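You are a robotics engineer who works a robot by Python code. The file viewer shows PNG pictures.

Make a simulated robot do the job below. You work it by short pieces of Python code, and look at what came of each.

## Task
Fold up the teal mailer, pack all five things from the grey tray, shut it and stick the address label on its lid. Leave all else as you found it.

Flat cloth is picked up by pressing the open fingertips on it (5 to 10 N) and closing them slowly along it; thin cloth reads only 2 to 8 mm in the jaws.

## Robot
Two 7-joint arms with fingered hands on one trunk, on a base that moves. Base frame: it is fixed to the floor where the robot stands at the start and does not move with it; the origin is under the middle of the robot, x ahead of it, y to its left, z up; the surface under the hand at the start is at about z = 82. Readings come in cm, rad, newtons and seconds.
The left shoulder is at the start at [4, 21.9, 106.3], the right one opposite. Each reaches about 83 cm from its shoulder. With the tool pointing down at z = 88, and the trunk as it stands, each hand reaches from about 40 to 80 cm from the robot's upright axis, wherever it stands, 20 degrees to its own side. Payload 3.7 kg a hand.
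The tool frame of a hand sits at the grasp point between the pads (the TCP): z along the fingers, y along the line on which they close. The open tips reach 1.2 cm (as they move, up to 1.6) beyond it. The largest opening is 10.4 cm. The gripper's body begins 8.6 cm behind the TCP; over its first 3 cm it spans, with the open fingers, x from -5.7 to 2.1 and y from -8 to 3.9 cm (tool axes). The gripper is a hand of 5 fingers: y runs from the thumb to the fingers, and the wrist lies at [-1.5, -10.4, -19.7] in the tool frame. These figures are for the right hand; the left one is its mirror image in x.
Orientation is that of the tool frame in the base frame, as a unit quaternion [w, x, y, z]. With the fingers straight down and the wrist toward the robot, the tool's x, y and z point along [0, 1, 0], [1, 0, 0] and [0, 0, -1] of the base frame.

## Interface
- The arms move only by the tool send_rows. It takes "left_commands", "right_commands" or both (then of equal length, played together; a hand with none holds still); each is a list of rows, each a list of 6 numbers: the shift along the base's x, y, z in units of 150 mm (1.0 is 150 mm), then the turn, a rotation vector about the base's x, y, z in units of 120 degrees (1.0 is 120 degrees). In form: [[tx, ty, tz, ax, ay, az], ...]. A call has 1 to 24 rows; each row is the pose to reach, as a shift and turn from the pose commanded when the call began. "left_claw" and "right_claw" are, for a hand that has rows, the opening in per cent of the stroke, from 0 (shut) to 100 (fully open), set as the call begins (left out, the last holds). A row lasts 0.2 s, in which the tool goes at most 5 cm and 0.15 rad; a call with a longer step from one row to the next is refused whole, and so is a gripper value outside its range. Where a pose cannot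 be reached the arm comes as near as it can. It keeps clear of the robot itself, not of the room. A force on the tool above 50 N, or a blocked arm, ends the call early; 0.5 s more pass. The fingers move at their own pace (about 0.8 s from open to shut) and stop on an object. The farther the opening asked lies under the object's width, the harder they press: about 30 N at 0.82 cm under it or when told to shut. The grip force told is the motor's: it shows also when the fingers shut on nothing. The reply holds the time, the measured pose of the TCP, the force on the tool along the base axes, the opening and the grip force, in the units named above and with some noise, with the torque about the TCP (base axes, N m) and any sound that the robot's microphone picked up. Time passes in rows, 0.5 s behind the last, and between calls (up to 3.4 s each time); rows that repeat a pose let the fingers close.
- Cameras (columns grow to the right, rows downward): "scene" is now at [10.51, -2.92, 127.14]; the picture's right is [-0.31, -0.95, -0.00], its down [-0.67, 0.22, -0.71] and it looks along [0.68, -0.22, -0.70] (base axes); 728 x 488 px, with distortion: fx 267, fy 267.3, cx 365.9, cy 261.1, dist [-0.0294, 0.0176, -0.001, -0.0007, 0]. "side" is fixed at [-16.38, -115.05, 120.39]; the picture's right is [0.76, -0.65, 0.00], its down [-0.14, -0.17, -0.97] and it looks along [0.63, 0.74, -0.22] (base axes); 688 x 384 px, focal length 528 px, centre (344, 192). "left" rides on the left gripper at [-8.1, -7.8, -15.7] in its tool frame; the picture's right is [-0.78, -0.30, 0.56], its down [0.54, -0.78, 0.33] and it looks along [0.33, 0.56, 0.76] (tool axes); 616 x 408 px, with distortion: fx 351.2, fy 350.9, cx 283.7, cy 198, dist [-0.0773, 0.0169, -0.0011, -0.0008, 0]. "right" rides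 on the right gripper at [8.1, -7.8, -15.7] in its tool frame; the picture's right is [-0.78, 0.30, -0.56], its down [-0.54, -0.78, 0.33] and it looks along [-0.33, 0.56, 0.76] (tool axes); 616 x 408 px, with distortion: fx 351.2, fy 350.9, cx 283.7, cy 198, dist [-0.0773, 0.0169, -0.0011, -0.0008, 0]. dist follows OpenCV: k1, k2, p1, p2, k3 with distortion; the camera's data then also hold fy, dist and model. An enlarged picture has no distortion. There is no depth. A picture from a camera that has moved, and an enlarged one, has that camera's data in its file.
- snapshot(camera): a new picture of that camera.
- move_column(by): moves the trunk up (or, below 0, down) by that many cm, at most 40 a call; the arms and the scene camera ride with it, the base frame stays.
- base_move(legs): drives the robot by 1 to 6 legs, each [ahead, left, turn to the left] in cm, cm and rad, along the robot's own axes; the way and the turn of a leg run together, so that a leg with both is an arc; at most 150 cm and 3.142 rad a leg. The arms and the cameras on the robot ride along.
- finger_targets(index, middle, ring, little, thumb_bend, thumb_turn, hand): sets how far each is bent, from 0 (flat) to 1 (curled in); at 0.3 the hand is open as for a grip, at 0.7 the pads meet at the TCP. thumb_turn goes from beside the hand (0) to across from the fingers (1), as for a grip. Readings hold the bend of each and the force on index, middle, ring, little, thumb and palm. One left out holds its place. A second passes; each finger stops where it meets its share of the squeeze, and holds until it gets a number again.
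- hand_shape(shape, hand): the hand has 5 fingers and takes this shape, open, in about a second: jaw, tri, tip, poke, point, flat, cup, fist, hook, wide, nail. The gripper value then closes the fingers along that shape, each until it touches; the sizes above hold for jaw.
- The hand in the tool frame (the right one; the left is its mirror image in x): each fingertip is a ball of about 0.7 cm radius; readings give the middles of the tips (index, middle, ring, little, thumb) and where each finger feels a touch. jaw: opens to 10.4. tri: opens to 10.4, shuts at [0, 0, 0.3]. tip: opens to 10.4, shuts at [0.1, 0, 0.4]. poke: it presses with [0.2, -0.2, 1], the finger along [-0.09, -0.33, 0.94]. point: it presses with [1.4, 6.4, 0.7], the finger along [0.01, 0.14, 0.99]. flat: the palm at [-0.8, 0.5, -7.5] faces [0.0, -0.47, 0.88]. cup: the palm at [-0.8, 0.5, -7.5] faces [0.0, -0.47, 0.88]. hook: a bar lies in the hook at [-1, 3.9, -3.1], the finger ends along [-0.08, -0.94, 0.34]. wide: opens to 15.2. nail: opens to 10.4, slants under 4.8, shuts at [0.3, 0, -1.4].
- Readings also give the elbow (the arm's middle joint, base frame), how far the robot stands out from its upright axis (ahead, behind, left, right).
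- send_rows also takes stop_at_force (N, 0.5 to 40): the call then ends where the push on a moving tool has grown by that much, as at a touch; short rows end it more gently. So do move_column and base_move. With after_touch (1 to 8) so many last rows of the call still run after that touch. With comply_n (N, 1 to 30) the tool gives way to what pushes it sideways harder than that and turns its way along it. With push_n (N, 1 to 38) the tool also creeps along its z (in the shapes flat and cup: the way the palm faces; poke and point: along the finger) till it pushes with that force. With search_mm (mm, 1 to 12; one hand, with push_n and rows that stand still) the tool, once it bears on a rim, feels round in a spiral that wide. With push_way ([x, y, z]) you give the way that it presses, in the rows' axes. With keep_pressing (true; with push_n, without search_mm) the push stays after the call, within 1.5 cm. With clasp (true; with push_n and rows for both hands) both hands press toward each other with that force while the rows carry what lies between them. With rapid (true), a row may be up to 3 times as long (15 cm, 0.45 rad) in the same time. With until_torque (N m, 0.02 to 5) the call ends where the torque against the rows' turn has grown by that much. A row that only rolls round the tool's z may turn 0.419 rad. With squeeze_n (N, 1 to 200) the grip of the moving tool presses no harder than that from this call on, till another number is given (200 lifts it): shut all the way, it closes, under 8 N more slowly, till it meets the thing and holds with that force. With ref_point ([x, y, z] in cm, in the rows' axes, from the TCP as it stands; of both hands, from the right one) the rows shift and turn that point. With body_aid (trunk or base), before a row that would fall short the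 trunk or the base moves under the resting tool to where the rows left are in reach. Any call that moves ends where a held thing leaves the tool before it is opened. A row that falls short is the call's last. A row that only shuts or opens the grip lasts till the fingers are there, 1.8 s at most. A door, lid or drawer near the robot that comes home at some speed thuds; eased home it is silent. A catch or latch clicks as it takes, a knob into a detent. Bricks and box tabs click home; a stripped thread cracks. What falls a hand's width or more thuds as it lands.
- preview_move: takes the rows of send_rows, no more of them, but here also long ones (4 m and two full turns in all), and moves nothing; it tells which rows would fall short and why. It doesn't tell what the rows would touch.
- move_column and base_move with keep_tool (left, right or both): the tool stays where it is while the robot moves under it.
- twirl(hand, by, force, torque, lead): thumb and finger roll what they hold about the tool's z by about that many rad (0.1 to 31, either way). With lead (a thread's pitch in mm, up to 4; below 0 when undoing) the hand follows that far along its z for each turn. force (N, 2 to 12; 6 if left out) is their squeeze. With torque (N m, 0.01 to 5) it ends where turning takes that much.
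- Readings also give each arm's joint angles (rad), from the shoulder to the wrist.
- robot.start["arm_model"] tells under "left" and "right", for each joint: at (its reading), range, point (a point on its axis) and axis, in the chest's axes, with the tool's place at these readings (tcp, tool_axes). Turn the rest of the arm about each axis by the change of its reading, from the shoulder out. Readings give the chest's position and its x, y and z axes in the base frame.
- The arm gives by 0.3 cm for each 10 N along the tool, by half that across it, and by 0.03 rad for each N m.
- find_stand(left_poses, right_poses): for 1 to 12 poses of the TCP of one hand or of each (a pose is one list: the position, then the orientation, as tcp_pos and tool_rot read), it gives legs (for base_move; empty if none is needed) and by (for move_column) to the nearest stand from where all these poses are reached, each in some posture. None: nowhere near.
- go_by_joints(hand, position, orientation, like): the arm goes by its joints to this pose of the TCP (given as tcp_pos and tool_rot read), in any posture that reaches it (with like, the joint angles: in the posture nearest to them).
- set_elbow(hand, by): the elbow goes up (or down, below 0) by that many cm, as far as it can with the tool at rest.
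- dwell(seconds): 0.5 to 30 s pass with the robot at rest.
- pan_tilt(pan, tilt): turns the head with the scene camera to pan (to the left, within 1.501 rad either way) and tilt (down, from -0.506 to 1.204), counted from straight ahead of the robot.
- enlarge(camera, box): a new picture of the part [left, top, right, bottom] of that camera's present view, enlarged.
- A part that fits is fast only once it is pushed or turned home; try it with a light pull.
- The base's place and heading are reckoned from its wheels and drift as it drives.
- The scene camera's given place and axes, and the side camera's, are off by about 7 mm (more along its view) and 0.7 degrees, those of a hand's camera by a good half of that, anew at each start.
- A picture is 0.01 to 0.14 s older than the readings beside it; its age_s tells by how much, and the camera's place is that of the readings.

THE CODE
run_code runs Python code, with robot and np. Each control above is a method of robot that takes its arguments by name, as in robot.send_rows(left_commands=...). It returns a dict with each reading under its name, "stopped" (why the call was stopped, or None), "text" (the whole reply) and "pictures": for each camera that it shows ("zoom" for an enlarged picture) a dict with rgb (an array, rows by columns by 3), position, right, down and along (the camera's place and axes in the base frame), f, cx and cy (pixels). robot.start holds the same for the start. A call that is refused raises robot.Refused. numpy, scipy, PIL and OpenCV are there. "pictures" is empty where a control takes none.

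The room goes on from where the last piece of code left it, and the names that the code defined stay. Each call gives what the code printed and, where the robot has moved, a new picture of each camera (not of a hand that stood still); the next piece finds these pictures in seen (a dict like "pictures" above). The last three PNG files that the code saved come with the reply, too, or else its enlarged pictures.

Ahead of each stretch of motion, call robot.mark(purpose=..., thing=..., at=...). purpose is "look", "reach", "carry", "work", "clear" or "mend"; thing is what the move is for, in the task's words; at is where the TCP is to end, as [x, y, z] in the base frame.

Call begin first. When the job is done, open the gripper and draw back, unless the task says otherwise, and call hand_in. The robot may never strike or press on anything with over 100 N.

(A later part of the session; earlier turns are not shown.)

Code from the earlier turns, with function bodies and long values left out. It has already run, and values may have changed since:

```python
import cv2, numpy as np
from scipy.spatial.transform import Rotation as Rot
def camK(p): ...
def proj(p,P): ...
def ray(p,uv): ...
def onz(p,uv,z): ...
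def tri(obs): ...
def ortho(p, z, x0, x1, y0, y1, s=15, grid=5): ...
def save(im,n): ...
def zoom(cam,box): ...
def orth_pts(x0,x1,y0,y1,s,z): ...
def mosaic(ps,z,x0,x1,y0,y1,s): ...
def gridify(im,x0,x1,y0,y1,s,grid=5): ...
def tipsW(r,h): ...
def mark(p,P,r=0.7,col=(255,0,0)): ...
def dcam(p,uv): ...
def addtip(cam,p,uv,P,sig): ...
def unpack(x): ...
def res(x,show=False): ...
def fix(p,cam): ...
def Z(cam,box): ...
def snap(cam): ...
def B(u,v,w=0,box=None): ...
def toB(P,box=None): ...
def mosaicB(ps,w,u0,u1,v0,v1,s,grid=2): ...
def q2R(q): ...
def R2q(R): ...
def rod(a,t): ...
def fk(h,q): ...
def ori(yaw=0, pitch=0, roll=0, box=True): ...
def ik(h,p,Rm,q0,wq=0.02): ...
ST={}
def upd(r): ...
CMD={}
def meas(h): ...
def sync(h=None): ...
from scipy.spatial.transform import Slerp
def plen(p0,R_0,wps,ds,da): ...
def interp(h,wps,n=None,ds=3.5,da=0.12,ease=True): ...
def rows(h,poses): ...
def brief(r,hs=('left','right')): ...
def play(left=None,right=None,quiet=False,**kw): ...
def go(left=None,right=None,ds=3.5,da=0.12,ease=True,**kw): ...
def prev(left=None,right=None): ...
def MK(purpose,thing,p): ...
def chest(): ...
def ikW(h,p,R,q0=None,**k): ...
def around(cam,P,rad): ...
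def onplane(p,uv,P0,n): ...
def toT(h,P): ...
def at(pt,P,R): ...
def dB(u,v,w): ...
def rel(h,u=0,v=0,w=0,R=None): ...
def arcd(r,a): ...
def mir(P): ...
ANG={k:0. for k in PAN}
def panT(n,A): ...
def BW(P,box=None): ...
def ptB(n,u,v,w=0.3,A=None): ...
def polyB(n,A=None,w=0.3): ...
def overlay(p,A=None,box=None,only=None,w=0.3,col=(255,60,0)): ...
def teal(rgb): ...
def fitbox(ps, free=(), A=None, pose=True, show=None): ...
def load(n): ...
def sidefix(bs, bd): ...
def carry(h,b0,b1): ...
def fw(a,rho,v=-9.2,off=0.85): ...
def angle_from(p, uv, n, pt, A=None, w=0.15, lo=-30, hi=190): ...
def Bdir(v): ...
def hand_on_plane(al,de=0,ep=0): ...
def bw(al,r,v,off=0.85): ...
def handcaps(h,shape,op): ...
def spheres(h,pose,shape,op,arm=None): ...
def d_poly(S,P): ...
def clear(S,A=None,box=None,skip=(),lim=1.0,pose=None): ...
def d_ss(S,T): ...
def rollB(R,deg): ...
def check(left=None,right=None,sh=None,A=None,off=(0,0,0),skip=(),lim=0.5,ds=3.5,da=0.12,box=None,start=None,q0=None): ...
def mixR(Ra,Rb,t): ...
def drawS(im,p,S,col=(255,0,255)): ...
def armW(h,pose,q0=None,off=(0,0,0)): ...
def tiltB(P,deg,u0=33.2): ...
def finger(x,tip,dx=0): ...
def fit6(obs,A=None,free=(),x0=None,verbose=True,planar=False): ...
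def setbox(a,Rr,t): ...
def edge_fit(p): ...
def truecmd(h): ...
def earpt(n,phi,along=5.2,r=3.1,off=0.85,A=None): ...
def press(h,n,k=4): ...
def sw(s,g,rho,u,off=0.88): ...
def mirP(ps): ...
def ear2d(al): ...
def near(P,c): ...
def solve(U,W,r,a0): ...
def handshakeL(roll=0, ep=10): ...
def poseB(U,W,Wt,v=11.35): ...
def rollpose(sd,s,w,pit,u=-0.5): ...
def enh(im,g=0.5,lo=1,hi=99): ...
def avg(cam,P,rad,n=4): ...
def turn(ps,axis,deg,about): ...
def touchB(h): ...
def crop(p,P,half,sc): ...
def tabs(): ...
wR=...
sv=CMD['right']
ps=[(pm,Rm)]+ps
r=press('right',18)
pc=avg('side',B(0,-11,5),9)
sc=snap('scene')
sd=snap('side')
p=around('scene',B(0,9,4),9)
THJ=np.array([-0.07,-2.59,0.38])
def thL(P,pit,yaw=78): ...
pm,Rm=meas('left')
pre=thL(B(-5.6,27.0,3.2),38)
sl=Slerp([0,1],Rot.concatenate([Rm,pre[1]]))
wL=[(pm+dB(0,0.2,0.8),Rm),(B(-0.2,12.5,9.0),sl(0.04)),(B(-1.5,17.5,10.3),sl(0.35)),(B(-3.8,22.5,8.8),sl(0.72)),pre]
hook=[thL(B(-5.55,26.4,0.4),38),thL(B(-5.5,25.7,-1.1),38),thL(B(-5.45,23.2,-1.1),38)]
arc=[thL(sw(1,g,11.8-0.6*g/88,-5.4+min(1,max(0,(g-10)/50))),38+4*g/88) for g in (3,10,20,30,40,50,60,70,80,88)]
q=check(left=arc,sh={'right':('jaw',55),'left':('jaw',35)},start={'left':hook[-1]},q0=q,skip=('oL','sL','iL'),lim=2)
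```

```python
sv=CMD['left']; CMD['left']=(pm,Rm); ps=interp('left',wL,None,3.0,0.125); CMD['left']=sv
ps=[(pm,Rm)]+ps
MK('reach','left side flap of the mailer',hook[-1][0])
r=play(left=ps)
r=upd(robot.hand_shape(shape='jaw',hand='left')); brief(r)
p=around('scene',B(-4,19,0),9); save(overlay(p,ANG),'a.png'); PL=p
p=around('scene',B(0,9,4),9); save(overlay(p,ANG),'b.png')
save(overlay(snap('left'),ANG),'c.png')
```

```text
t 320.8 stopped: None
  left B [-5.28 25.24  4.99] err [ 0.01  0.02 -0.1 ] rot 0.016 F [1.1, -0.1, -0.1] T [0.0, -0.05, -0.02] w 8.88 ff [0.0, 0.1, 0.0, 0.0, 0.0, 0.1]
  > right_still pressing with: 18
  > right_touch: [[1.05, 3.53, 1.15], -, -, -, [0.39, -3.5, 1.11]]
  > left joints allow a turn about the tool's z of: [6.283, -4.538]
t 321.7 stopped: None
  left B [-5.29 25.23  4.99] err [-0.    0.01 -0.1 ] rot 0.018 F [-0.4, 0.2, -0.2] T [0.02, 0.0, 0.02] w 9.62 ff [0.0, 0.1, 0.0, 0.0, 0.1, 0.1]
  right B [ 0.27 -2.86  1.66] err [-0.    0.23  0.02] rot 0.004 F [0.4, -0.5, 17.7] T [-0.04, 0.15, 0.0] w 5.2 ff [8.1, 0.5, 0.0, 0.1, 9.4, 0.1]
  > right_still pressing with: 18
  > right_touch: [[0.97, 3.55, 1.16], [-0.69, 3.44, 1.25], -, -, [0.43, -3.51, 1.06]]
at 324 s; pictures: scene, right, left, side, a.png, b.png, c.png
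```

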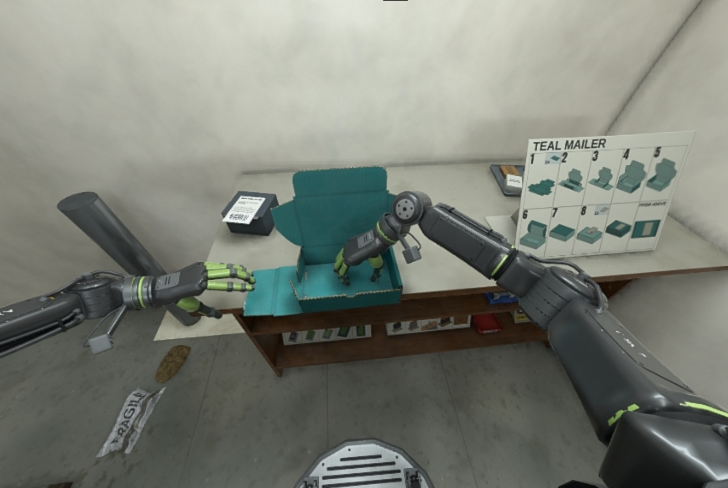

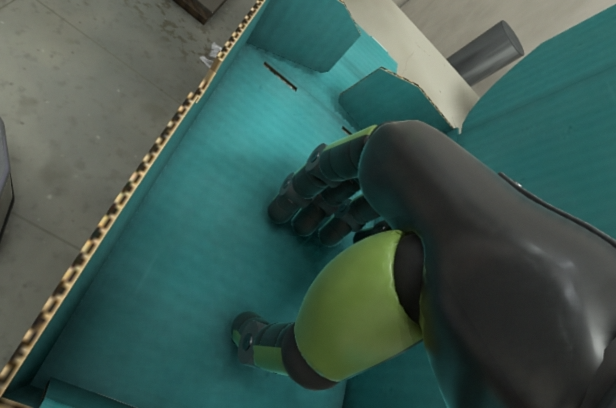

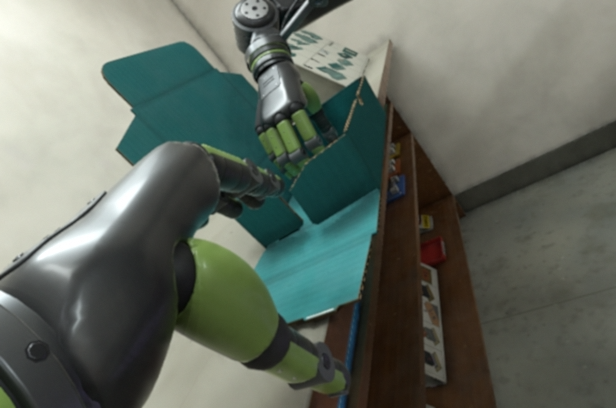

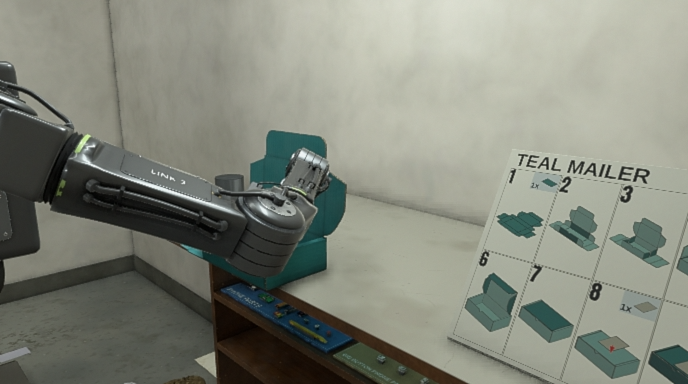

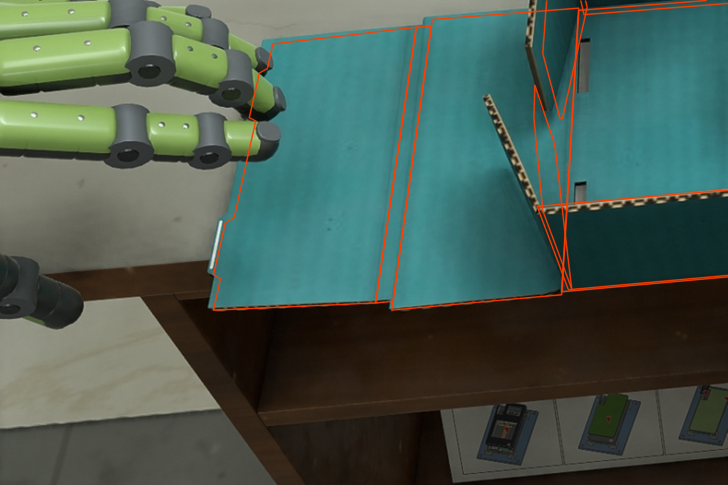

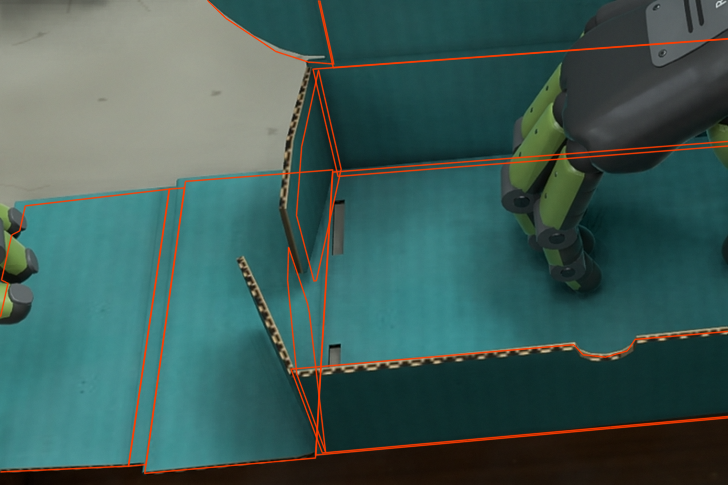

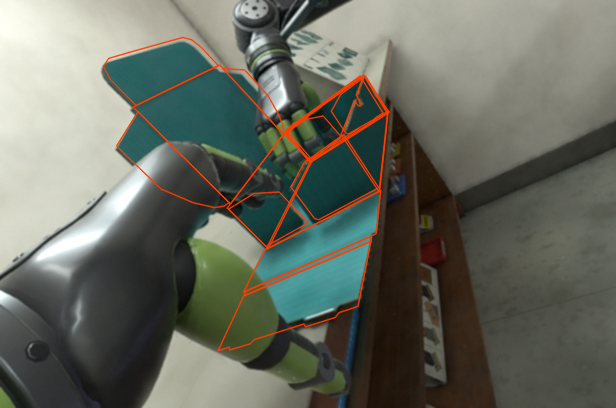

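```python
ANG.update(efL=66,ebL=79)
print(np.round(polyB('efL',ANG,0.15),2)); print(np.round(polyB('ebL',ANG,0.15),2))
p=avg('left',B(-1.5,12.5,2),5.5,3); p['rgb']=enh(p['rgb'],0.6); save(overlay(p,ANG,only=('efL','ebL','oL')),'a.png'); save(p['rgb'],'b.png')
p=around('scene',B(-3,17,0),12); save(overlay(p,ANG),'c.png')
PE=around('scene',B(-4,27,0),9)
print(toB(onz(PL,(60,272),81.85)),toB(onz(PL,(200,262),81.85)))
```

```text
[[-7.17 11.05  0.45]
 [-1.28 13.67  0.76]
 [-1.04 13.79  1.07]
 [-1.25 13.79  5.02]
 [-3.58 12.78  6.23]
 [-7.47 11.05  6.29]]
[[ 7.17 11.05  0.45]
 [ 0.85 12.28  0.89]
 [ 0.6  12.33  1.21]
 [ 0.88 12.33  5.15]
 [ 3.4  11.86  6.31]
 [ 7.58 11.05  6.29]]
[[-4.07 30.84  0.  ]] [[-4.17 25.51  0.  ]]
at 330 s; pictures: a.png, b.png, c.png
```

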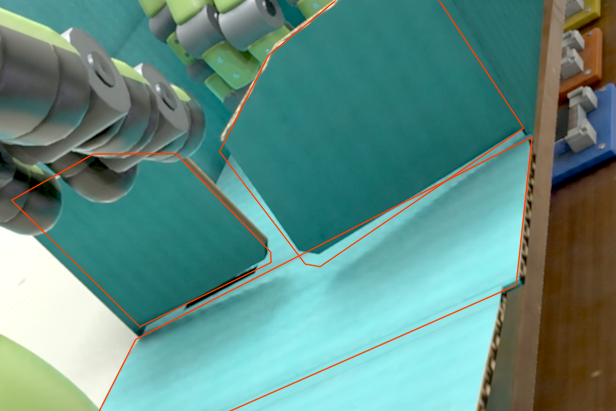

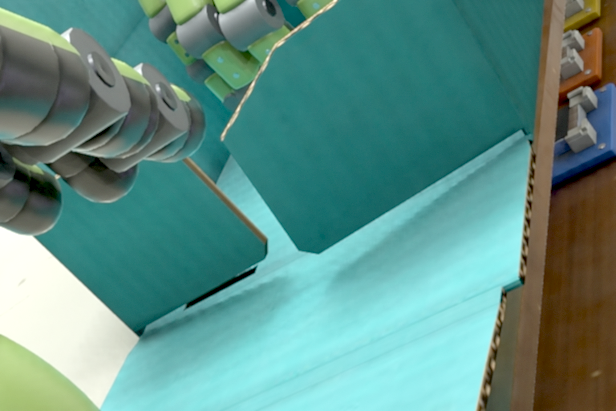

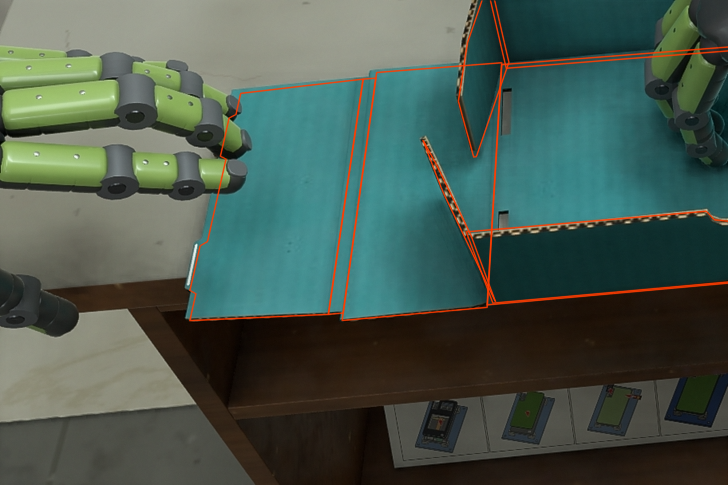

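```python
IDJ=np.array([0.67,2.5,0.43])
def idL(u,v,w,pit,roll=0,yaw=85): return mirP(at(IDJ,B(u,-v,w),ori(yaw,pit,roll)))
tuck=[idL(-3.8,18.5,5.4,32,-8,80),idL(-3.0,15.0,4.4,26,-16),idL(-2.8,11.5,4.2,24,-22),idL(-3.3,8.9,4.2,24,-22),idL(-4.0,7.6,4.2,24,-22)]
back=[idL(-3.3,9.2,4.3,24,-22),idL(-3.0,13.0,4.6,26,-18),idL(-4.0,18.5,5.2,33,-8,80),thL(B(-5.7,26.2,1.7),38)]
hook=[thL(B(-5.75,26.5,0.0),38),thL(B(-5.7,25.7,-1.3),38),thL(B(-5.65,23.2,-1.3),38)]
S2={'right':('jaw',55),'left':('jaw',35)}
q=check(left=tuck,sh=S2,skip=('efL',),lim=1.5,ds=1.5)
q=check(left=back+hook[:2],sh=S2,skip=('efL',),lim=1.5,start={'left':tuck[-1]},q0=q,ds=1.5)
```

```text
rows 12 margins {'left': 0.65, 'right': 0.75} {('left', 'card'): (51.2, 11), ('left', 'table'): (1.8, 5), 'LR': (4.8, 11), ('left', 'ebL'): (0.2, (3.0, 3.0, -0.0), 7)}
rows 14 margins {'left': 0.66, 'right': 0.76} {('left', 'card'): (51.9, 0), ('left', 'table'): (1.1, 13), 'LR': (5.3, 0), ('left', 'ebL'): (0.5, (3.0, 3.0, -0.0), 3), ('left', 'iL'): (0.7, (0.0, -3.0, 0.0), 12)}
at 330 s; pictures: none, as the robot has not moved
```

```python
tuck=[idL(-3.9,18.5,5.4,32,-10,80),idL(-3.4,15.0,4.5,26,-20),idL(-3.3,11.5,4.3,24,-25),idL(-3.6,9.1,4.3,24,-25),idL(-4.1,7.8,4.3,24,-25)]
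back=[idL(-3.6,9.3,4.4,24,-25),idL(-3.5,13.0,4.7,26,-21),idL(-4.2,18.5,5.3,33,-9,80),thL(B(-5.7,26.2,1.7),38)]
MK('work','front left ear of the mailer',tuck[-1][0])
r=go(left=tuck,ds=1.8,left_claw=35)
p=around('scene',B(0,9,4),9); save(p['rgb'],'a.png')
MK('reach','left side flap of the mailer',hook[-1][0])
r=go(left=back+hook,ds=1.8)
print([np.round(toB(t),2) for t in tipsW(ST,'left')])
p=around('scene',B(-3,17,0),12); save(overlay(p,ANG),'b.png')
```

```text
t 332.2 stopped: None
  left B [-3.49 10.36  4.06] err [-0.04  0.03  0.04] rot 0.016 F [1.2, 0.9, -1.1] T [-0.03, 0.0, 0.02] w 3.52 ff [0.7, 0.0, 0.1, 0.1, 0.0, 0.0]
  > left_touch: [[-1.48, 3.7, -1.75], -, -, -, -]
  > right_still pressing with: 18
  > right_touch: [[0.98, 3.44, 1.25], [-0.72, 3.52, 1.16], -, -, [0.37, -3.46, 1.07]]
  > left joints allow a turn about the tool's z of: [4.189, -2.793]
t 335.3 stopped: None
  left B [-5.38 21.5   0.65] err [-0.04  0.08  0.06] rot 0.023 F [0.8, 0.5, -0.5] T [-0.02, 0.0, 0.0] w 3.51 ff [0.0, 0.0, 0.1, 0.0, 0.1, 0.0]
  > right_still pressing with: 18
  > right_touch: [[1.04, 3.49, 1.17], [-0.73, 3.34, 1.26], -, -, [0.38, -3.5, 1.06]]
  > left joints allow a turn about the tool's z of: [4.538, -3.665]
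[array([-5.53, 19.22,  1.91]), array([-3.81, 19.61,  2.01]), array([-2.28, 20.16,  2.23]), array([-0.97, 21.06,  3.37]), array([-5.81, 23.31, -1.22])]
at 335 s; pictures: scene, left, side, a.png, b.png
```

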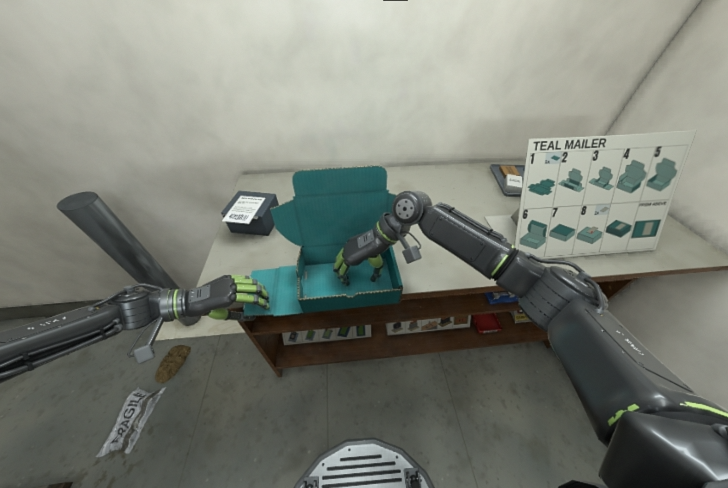

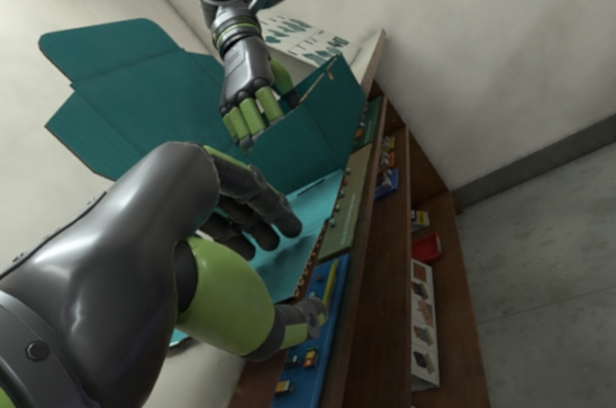

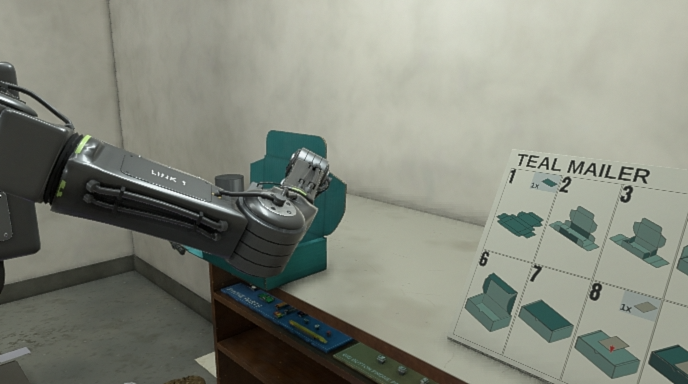

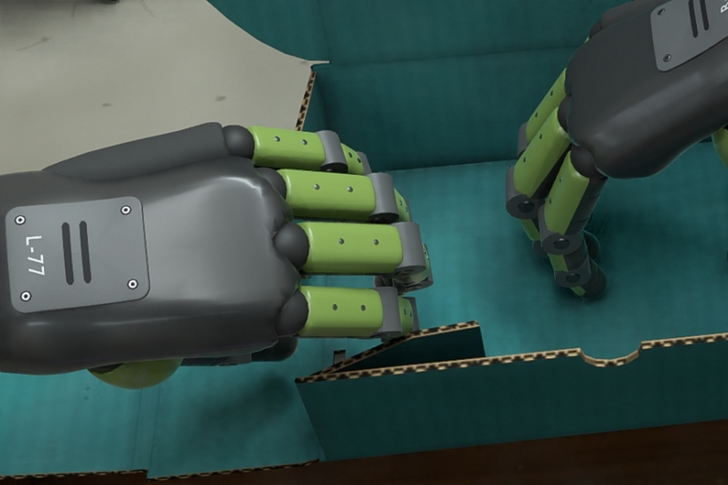

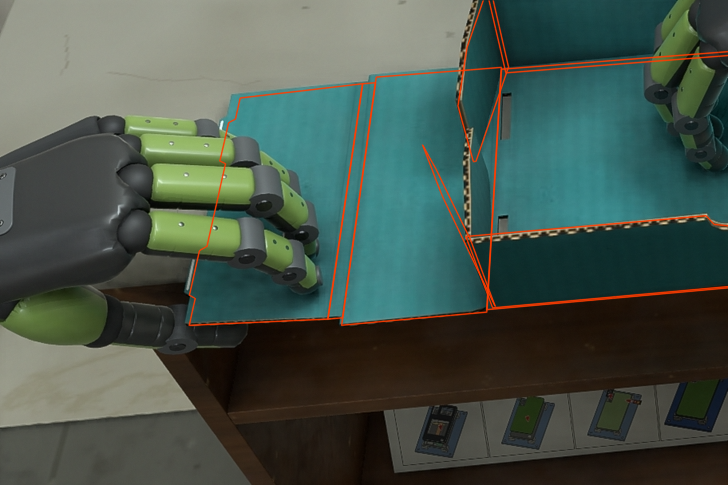

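```python
ANG.update(efL=86)
arc=[thL(sw(1,g,11.8-0.6*g/88,-5.65+1.2*min(1,max(0,(g-10)/40))),38+4*g/88) for g in (0,5,10,20,30,40,50,60,70,80,88)]
MK('work','left side flap of the mailer',arc[-1][0])
r=go(left=arc,ds=1.4)
print([np.round(toB(t),2) for t in tipsW(ST,'left')], touchB('left'))
A=dict(ANG); A.update(oL=86,sL=2,iL=2)
p=around('scene',B(-1,10,6),12); save(overlay(p,A),'a.png')
```

```text
t 338.7 stopped: None
  left B [-4.17 11.17 13.13] err [-0.    0.24 -0.2 ] rot 0.018 F [0.8, 0.8, 0.0] T [0.0, 0.0, -0.01] w 3.42 ff [0.0, 0.0, 0.0, 0.0, 0.9, 0.0]
  > left_touch: [-, -, -, -, [-0.11, -2.13, 0.8]]
  > right_still pressing with: 18
  > right_touch: [[0.98, 3.44, 1.21], [-0.73, 3.4, 1.17], -, -, [0.34, -3.52, 1.1]]
  > left joints allow a turn about the tool's z of: [6.283, -4.189]
[array([-4.35,  8.97, 14.54]), array([-2.64,  9.36, 14.64]), array([-1.1 ,  9.92, 14.85]), array([ 0.19, 10.89, 15.95]), array([-4.54, 12.76, 11.24])] [None, None, None, None, array([-4.52, 12.16, 11.11])]
at 339 s; pictures: scene, left, side, a.png
```

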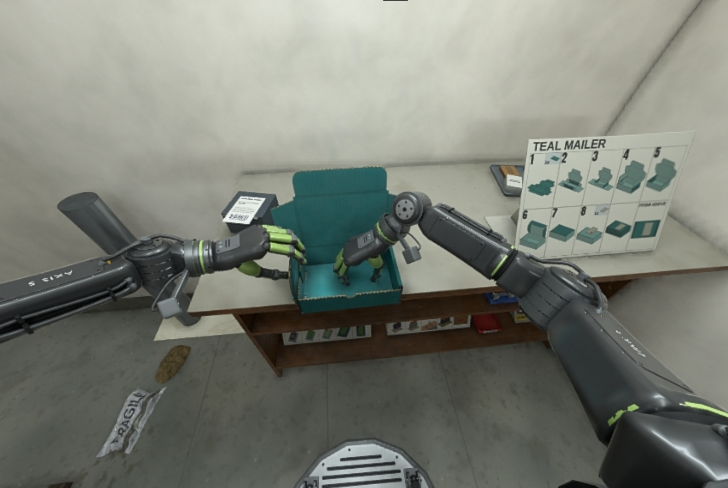

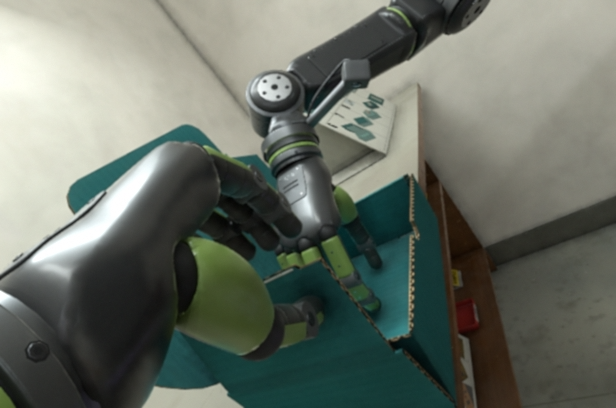

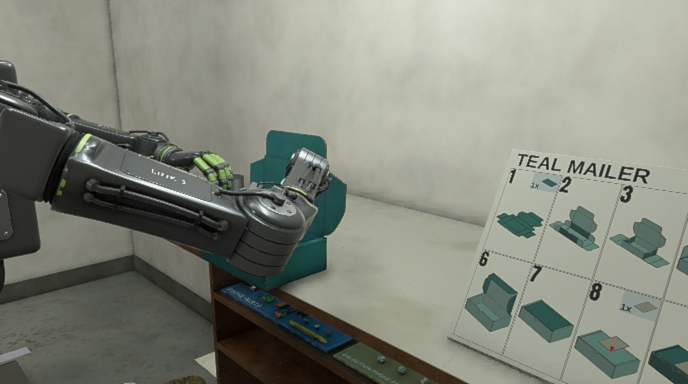

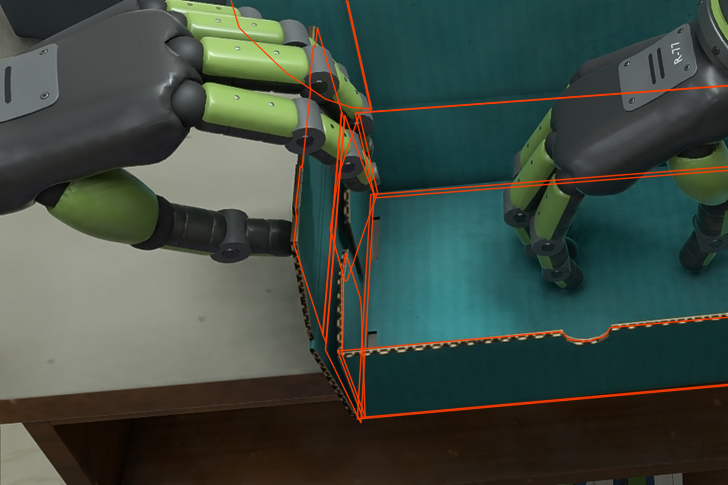

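```python
U=dB(1,0,0); V=dB(0,1,0)
def oriP(pit,psi): return Rot.from_rotvec(U*np.radians(pit))*ori(90,0,-psi)
def rollL(s,w,pit,psi,u=-0.5,pt=IDJ): return mirP(at(pt,B(u,-11.3+s,w),oriP(pit,psi)))
ret=[thL(sw(1,g,rho,-4.45),42) for g,rho in((76,11.5),(62,12.1),(50,13.1),(41,14.4))]
ret+=[rollL(-10.0,11.3,43,3,-3.3),rollL(-12.0,9.4,44,7,-2.2),rollL(-12.6,7.4,45,10,-1.5)]
RL=[(-10.2,7.2,45,13,-1.0),(-7.3,8.7,45,18,-0.6),(-4.2,10.2,45,23,-0.3),(-1.1,10.9,45,28,0),(1.3,10.65,45,32,0),(2.6,9.2,42,36,0),(3.05,7.85,36,39,0),(3.85,5.96,17,40,0),(3.75,3.6,1,40,0)]
wl=[rollL(*x) for x in RL]
A=dict(ANG); A.update(oL=42,sL=1,iL=1)
q=check(left=ret[3:],sh=S2,A=A,lim=1.5,ds=1.0,start={'left':ret[3]},q0=None)
q=check(left=wl,sh=S2,A=A,skip=('oL','sL','iL'),lim=1.5,ds=1.0,start={'left':ret[-1]},q0=q)
for x,(o,th) in zip(wl,[(45,0),(58,3),(74,6),(86,8),(90,30),(90,60),(90,90),(90,120),(90,148)]):
    A.update(oL=o,sL=th/2,iL=th/2); S=spheres('left',x,'jaw',35); print(o,th,{k:v for k,v in clear(S,A,None,(),1.0,x).items() if k[-1]=='L'})
```

```text
rows 10 margins {'left': 0.74, 'right': 0.75} {('left', 'iL'): (0.8, (-1.0, 3.0, 0.0), 4), ('left', 'card'): (63.8, 0), ('left', 'table'): (3.2, 9), 'LR': (18.0, 0)}
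rows 24 margins {'left': 0.25, 'right': 0.76} {('left', 'card'): (49.1, 23), ('left', 'table'): (3.0, 23), 'LR': (2.9, 23), ('left', 'ebL'): (-0.5, (-0.0, -3.0, 0.0), 20), ('left', 'efL'): (0.2, (-0.0, -3.0, -1.0), 23)}
45 0 {'iL': (0.3, (-1.0, 4.0, -1.0))}
58 3 {'iL': (0.1, (-1.0, 4.0, -2.0))}
74 6 {'iL': (0.6, (-1.0, 4.0, -1.0))}
86 8 {'iL': (0.1, (-1.0, 3.0, 0.0))}
90 30 {'iL': (-0.0, (-1.0, 3.0, 0.0))}
90 60 {'ebL': (0.3, (-0.0, -3.0, 0.0)), 'oL': (0.5, (-0.0, -3.0, 0.0)), 'sL': (0.5, (-0.0, -3.0, 0.0)), 'iL': (-0.1, (-1.0, 3.0, 0.0))}
90 90 {'efL': (0.6, (0.0, -3.0, 0.0)), 'ebL': (-0.4, (0.0, -3.0, 0.0)), 'oL': (0.4, (0.0, -3.0, 0.0)), 'sL': (0.8, (0.0, -3.0, 0.0)), 'iL': (0.1, (-1.0, 3.0, 0.0))}
90 120 {'efL': (0.4, (0.0, -3.0, 0.0)), 'ebL': (-0.5, (0.0, -3.0, 0.0)), 'oL': (0.1, (0.0, -3.0, 0.0)), 'sL': (0.7, (-0.0, -3.0, -1.0)), 'iL': (0.1, (-1.0, 3.0, 0.0))}
90 148 {'efL': (0.2, (-0.0, -3.0, -1.0)), 'ebL': (-0.5, (0.0, -3.0, 0.0)), 'oL': (0.3, (0.0, -3.0, 0.0)), 'sL': (0.6, (0.0, -3.0, -3.0)), 'iL': (0.2, (-1.0, 3.0, 0.0))}
at 339 s; pictures: none, as the robot has not moved
```

```python
MK('reach','left side flap of the mailer',ret[-1][0])
r=go(left=ret,ds=2.2)
A=dict(ANG); A.update(oL=42,sL=1,iL=1)
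p=around('scene',B(-1,16,5),12); save(overlay(p,A),'a.png'); save(overlay(snap('left'),A),'b.png')
```

```text
t 341.2 stopped: None
  left B [-0.88 26.09  6.05] err [0.03 0.04 0.04] rot 0.017 F [0.0, -0.5, 0.4] T [0.0, 0.0, 0.0] w 3.42 ff [0.1, 0.0, 0.1, 0.0, 0.1, 0.0]
  > right_still pressing with: 18
  > right_touch: [[1.05, 3.49, 1.16], [-0.69, 3.41, 1.19], -, -, [0.42, -3.53, 1.08]]
  > left joints allow a turn about the tool's z of: [6.283, -4.712]
at 341 s; pictures: scene, left, side, a.png, b.png
```

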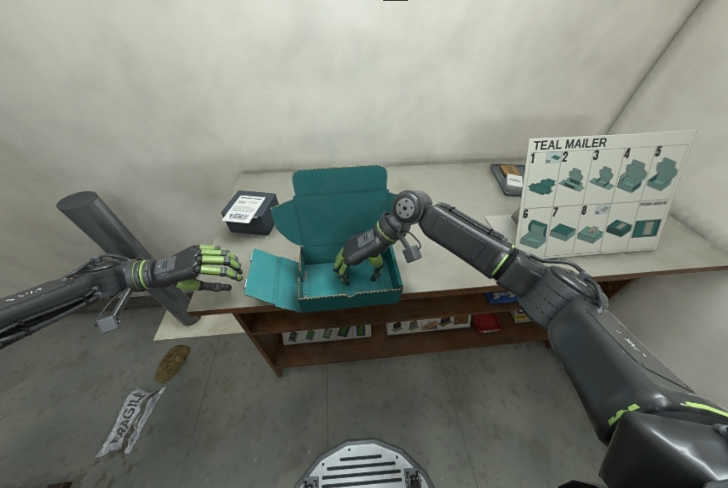

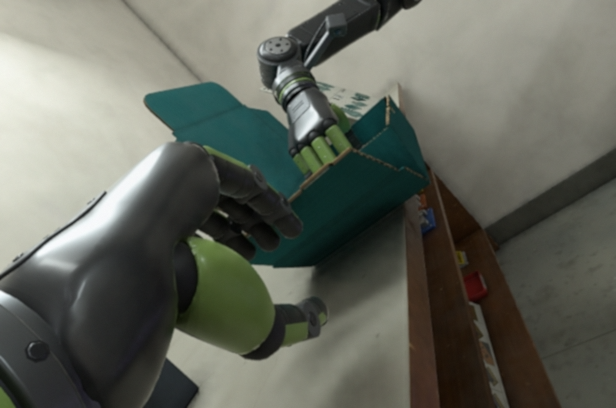

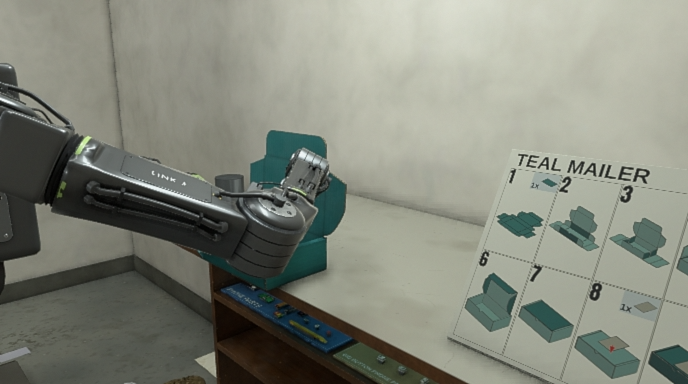

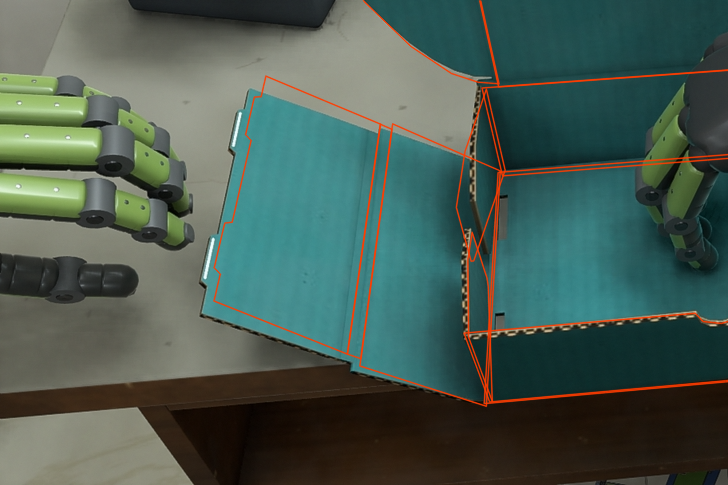

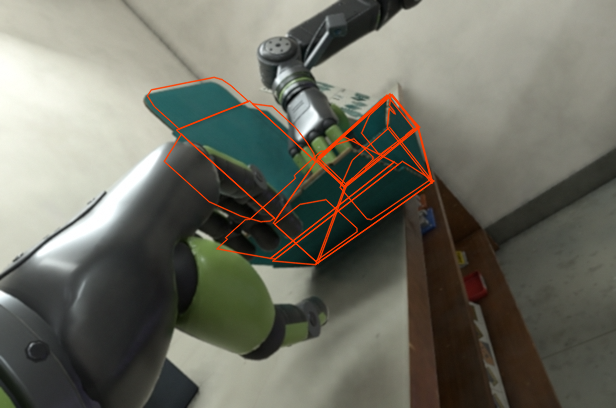

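```python
w1=[rollL(-11.8,5.8,45,11,-1.2),rollL(-10.2,6.3,45,13,-1.0),rollL(-7.3,8.5,45,18,-0.6),wl[2],wl[3]]
MK('work','left side flap of the mailer',wl[-1][0])
p1=interp('left',w1,None,1.4,0.1,ease=False)
sv=CMD['left']; CMD['left']=wl[3]; p2=interp('left',wl[4:7],None,0.55,0.04,ease=False); CMD['left']=sv
print(len(p1),len(p2))
r=play(left=p1+p2)
print([np.round(toB(t),2) for t in tipsW(ST,'left')], touchB('left'))
A=dict(ANG); A.update(oL=90,sL=45,iL=45,efL=90,ebL=90)
p=around('scene',B(-1,8,5),10); save(overlay(p,A),'a.png'); save(overlay(snap('right'),A),'b.png')
```

```text
10 11
t 345.9 stopped: None
  left B [ 0.32 10.72  7.21] err [0.07 0.   0.22] rot 0.021 F [0.0, 0.8, 1.5] T [-0.1, 0.0, 0.01] w 3.62 ff [2.8, 0.0, 0.0, 0.0, 0.1, 0.0]
  > left_touch: [[-1.0, 2.95, 1.2], -, -, -, -]
  > right_still pressing with: 18
  > right_touch: [[1.04, 3.43, 1.14], [-0.63, 3.35, 1.21], -, -, [0.42, -3.53, 1.04]]
  > left joints allow a turn about the tool's z of: [4.189, -1.571]
[array([0.09, 7.98, 8.44]), array([1.36, 8.95, 9.13]), array([ 2.56,  9.68, 10.22]), array([ 2.79, 10.67, 11.79]), array([ 0.52, 12.51,  5.39])] [array([0.32, 7.42, 7.74]), None, None, None, None]
at 346 s; pictures: scene, left, side, a.png, b.png
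```

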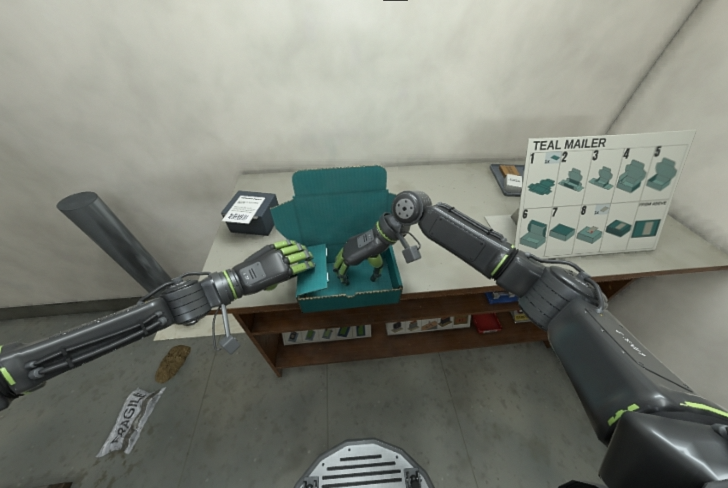

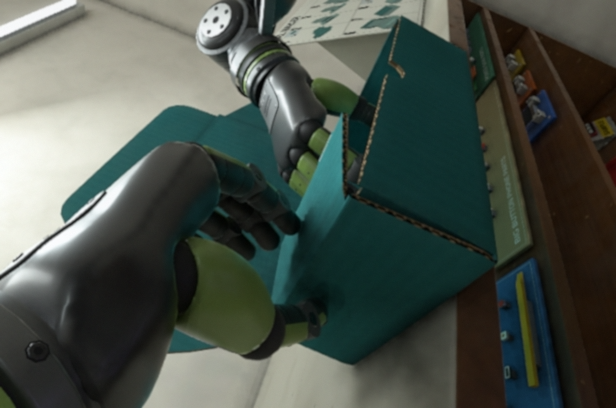

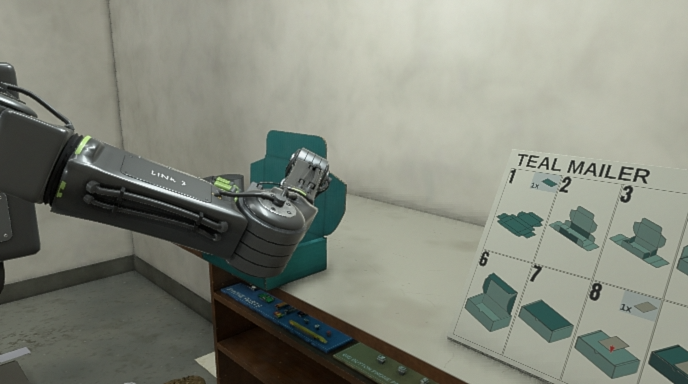

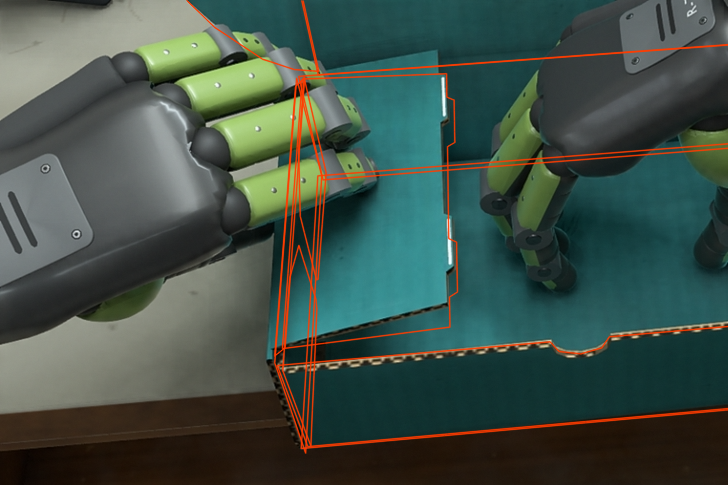

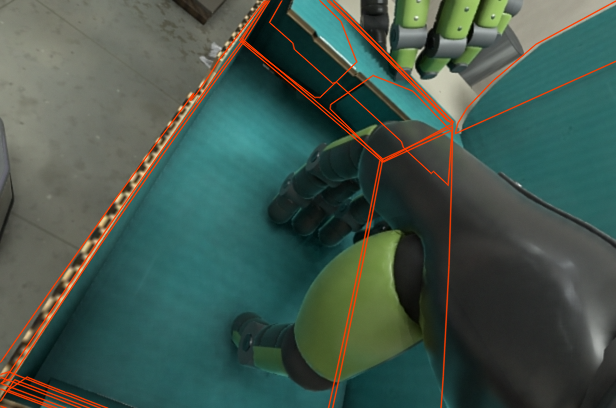

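```python
MK('work','left side flap of the mailer',wl[-1][0])
ps=interp('left',wl[7:],None,0.42,0.05,ease=False); print(len(ps))
r=play(left=ps)
print([np.round(toB(t),2) for t in tipsW(ST,'left')], touchB('left'))
A=dict(ANG); A.update(oL=90,sL=60,iL=85,efL=90,ebL=90)
p=around('scene',B(-1,8,5),10); save(overlay(p,A),'a.png'); p=around('right',B(-3,9,3),7); save(enh(p['rgb'],0.6),'b.png'); p=around('left',B(-6.5,10.5,5),4); save(enh(p['rgb'],0.6),'c.png')
```

```text
13
t 349.6 stopped: None
  left B [ 0.27 10.09  4.37] err [0.03 0.03 0.05] rot 0.019 F [-1.1, -1.2, 2.5] T [-0.03, -0.01, 0.01] w 3.47 ff [2.7, 0.0, 0.2, 0.0, 0.0, 0.0]
  > left_touch: [[-0.79, 2.11, 0.68], -, -, -, -]
  > right_still pressing with: 18
  > right_touch: [[1.01, 3.53, 1.18], [-0.67, 3.38, 1.26], -, -, [0.41, -3.52, 1.1]]
  > left joints allow a turn about the tool's z of: [0.349, -3.142]
[array([0.11, 7.63, 3.77]), array([1.32, 7.55, 4.93]), array([2.48, 7.51, 6.27]), array([2.67, 7.41, 8.13]), array([ 0.47, 12.61,  3.93])] [array([0.13, 7.95, 3.4 ]), None, None, None, None]
at 350 s; pictures: scene, left, side, a.png, b.png, c.png
```

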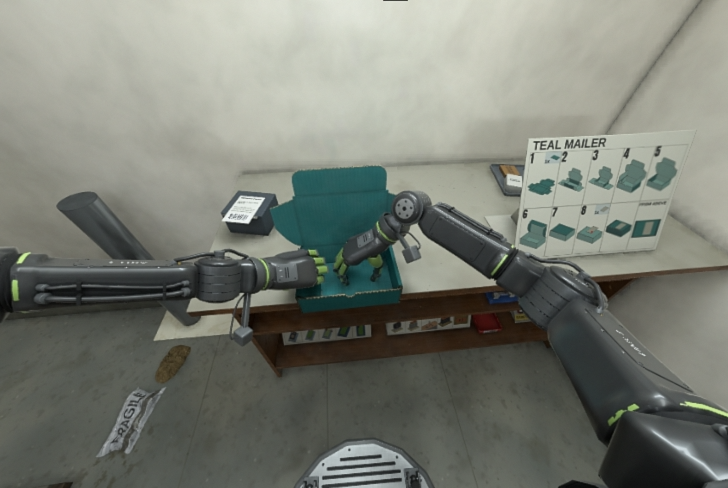

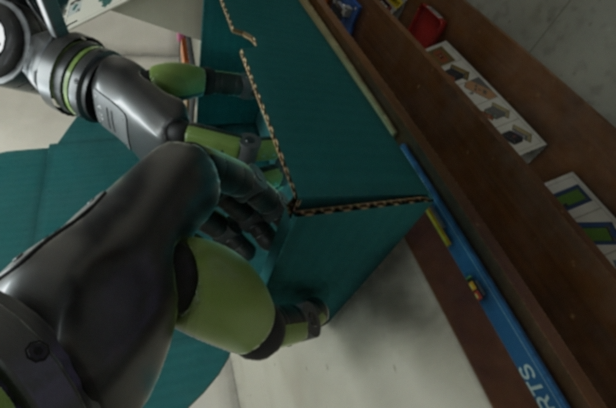

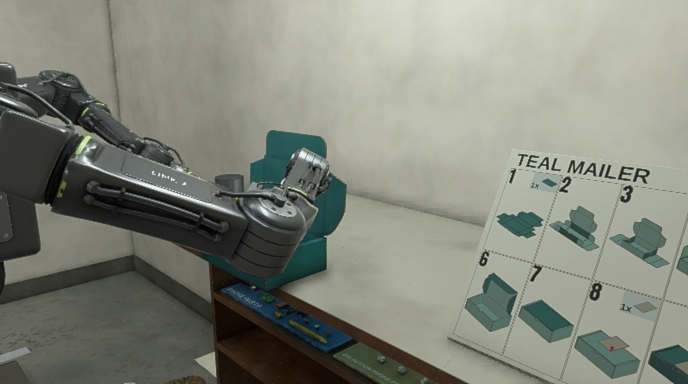

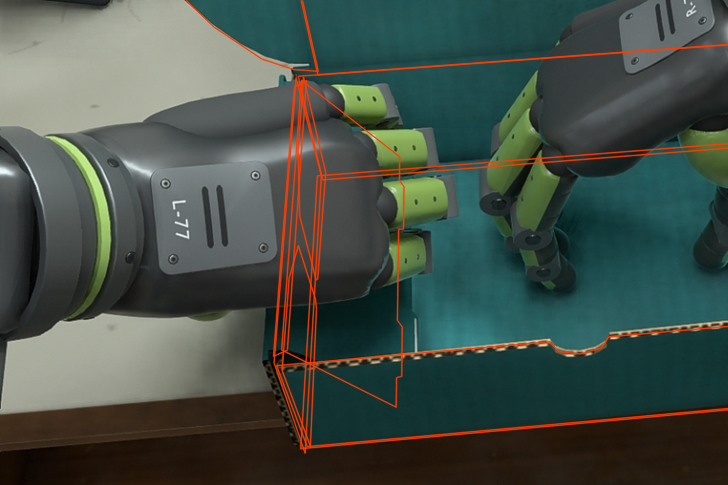

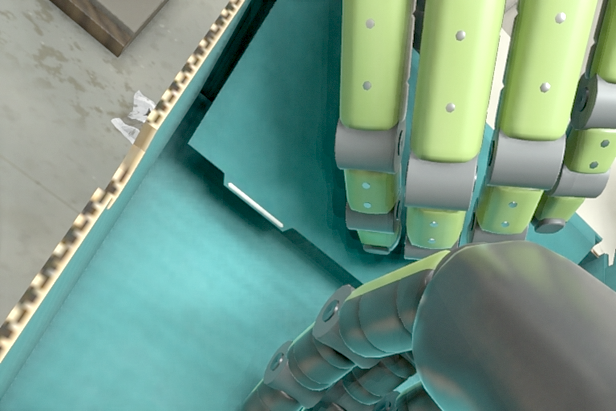

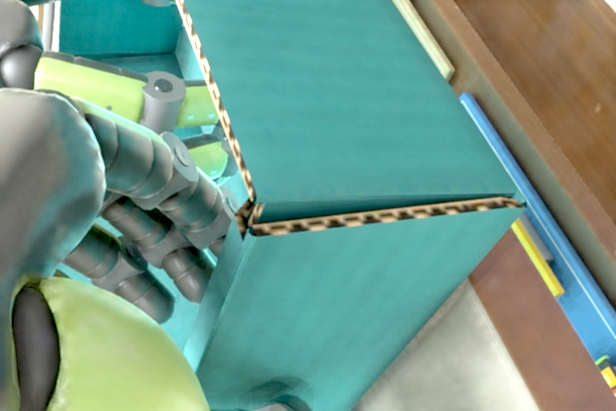

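```python
MK('work','left side wall of the mailer',CMD['left'][0])
r=upd(robot.finger_targets(index=0.725,middle=0.71,ring=0.66,little=0.765,thumb_bend=0.59,hand='left')); brief(r,['left'])
def hs(h):
    print([np.round(toB(t),2) for t in tipsW(ST,h)], ST[h+'_gripper_force'], ST[h+'_bend']); print(touchB(h))
hs('left')
def lookL():
    p=avg('right',B(-3,10.3,3),6,2); save(enh(p['rgb'],0.6),'a.png')
    p=avg('right',B(-3.8,10.6,0.5),2,4); save(enh(p['rgb'],0.6),'b.png')
    p=around('left',B(-5,10.8,6),4); save(enh(p['rgb'],0.6),'c.png')
lookL()
```

```text
t 350.7 stopped: None
  left B [0.39 9.96 4.23] err [ 0.15 -0.11 -0.09] rot 0.016 F [1.2, -1.1, -0.2] T [-0.02, -0.02, -0.05] w 2.33 ff [0.0, 4.4, 0.0, 0.0, 4.1, 0.0]
  > left_mean force: [-0.13, -1.1, 1.22]
  > left_touch: [-, [0.77, 0.43, 0.81], -, -, [-0.06, -1.75, 0.18]]
  > right_mean force: [0.08, 0.71, 17.97]
  > right_still pressing with: 18
  > right_touch: [[0.99, 3.5, 1.15], [-0.73, 3.4, 1.24], -, -, [0.44, -3.49, 1.09]]
[array([0.31, 8.49, 3.57]), array([1.53, 9.12, 4.68]), array([2.54, 8.72, 6.04]), array([ 1.91, 10.29,  8.22]), array([ 0.4 , 12.17,  4.01])] 4.2 [0.62, 0.7, 0.66, 0.76, 0.57, 1.0]
[None, array([1.5 , 9.53, 4.13]), None, None, array([ 0.44, 11.7 ,  4.01])]
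at 351 s; pictures: scene, left, side, a.png, b.png, c.png
```

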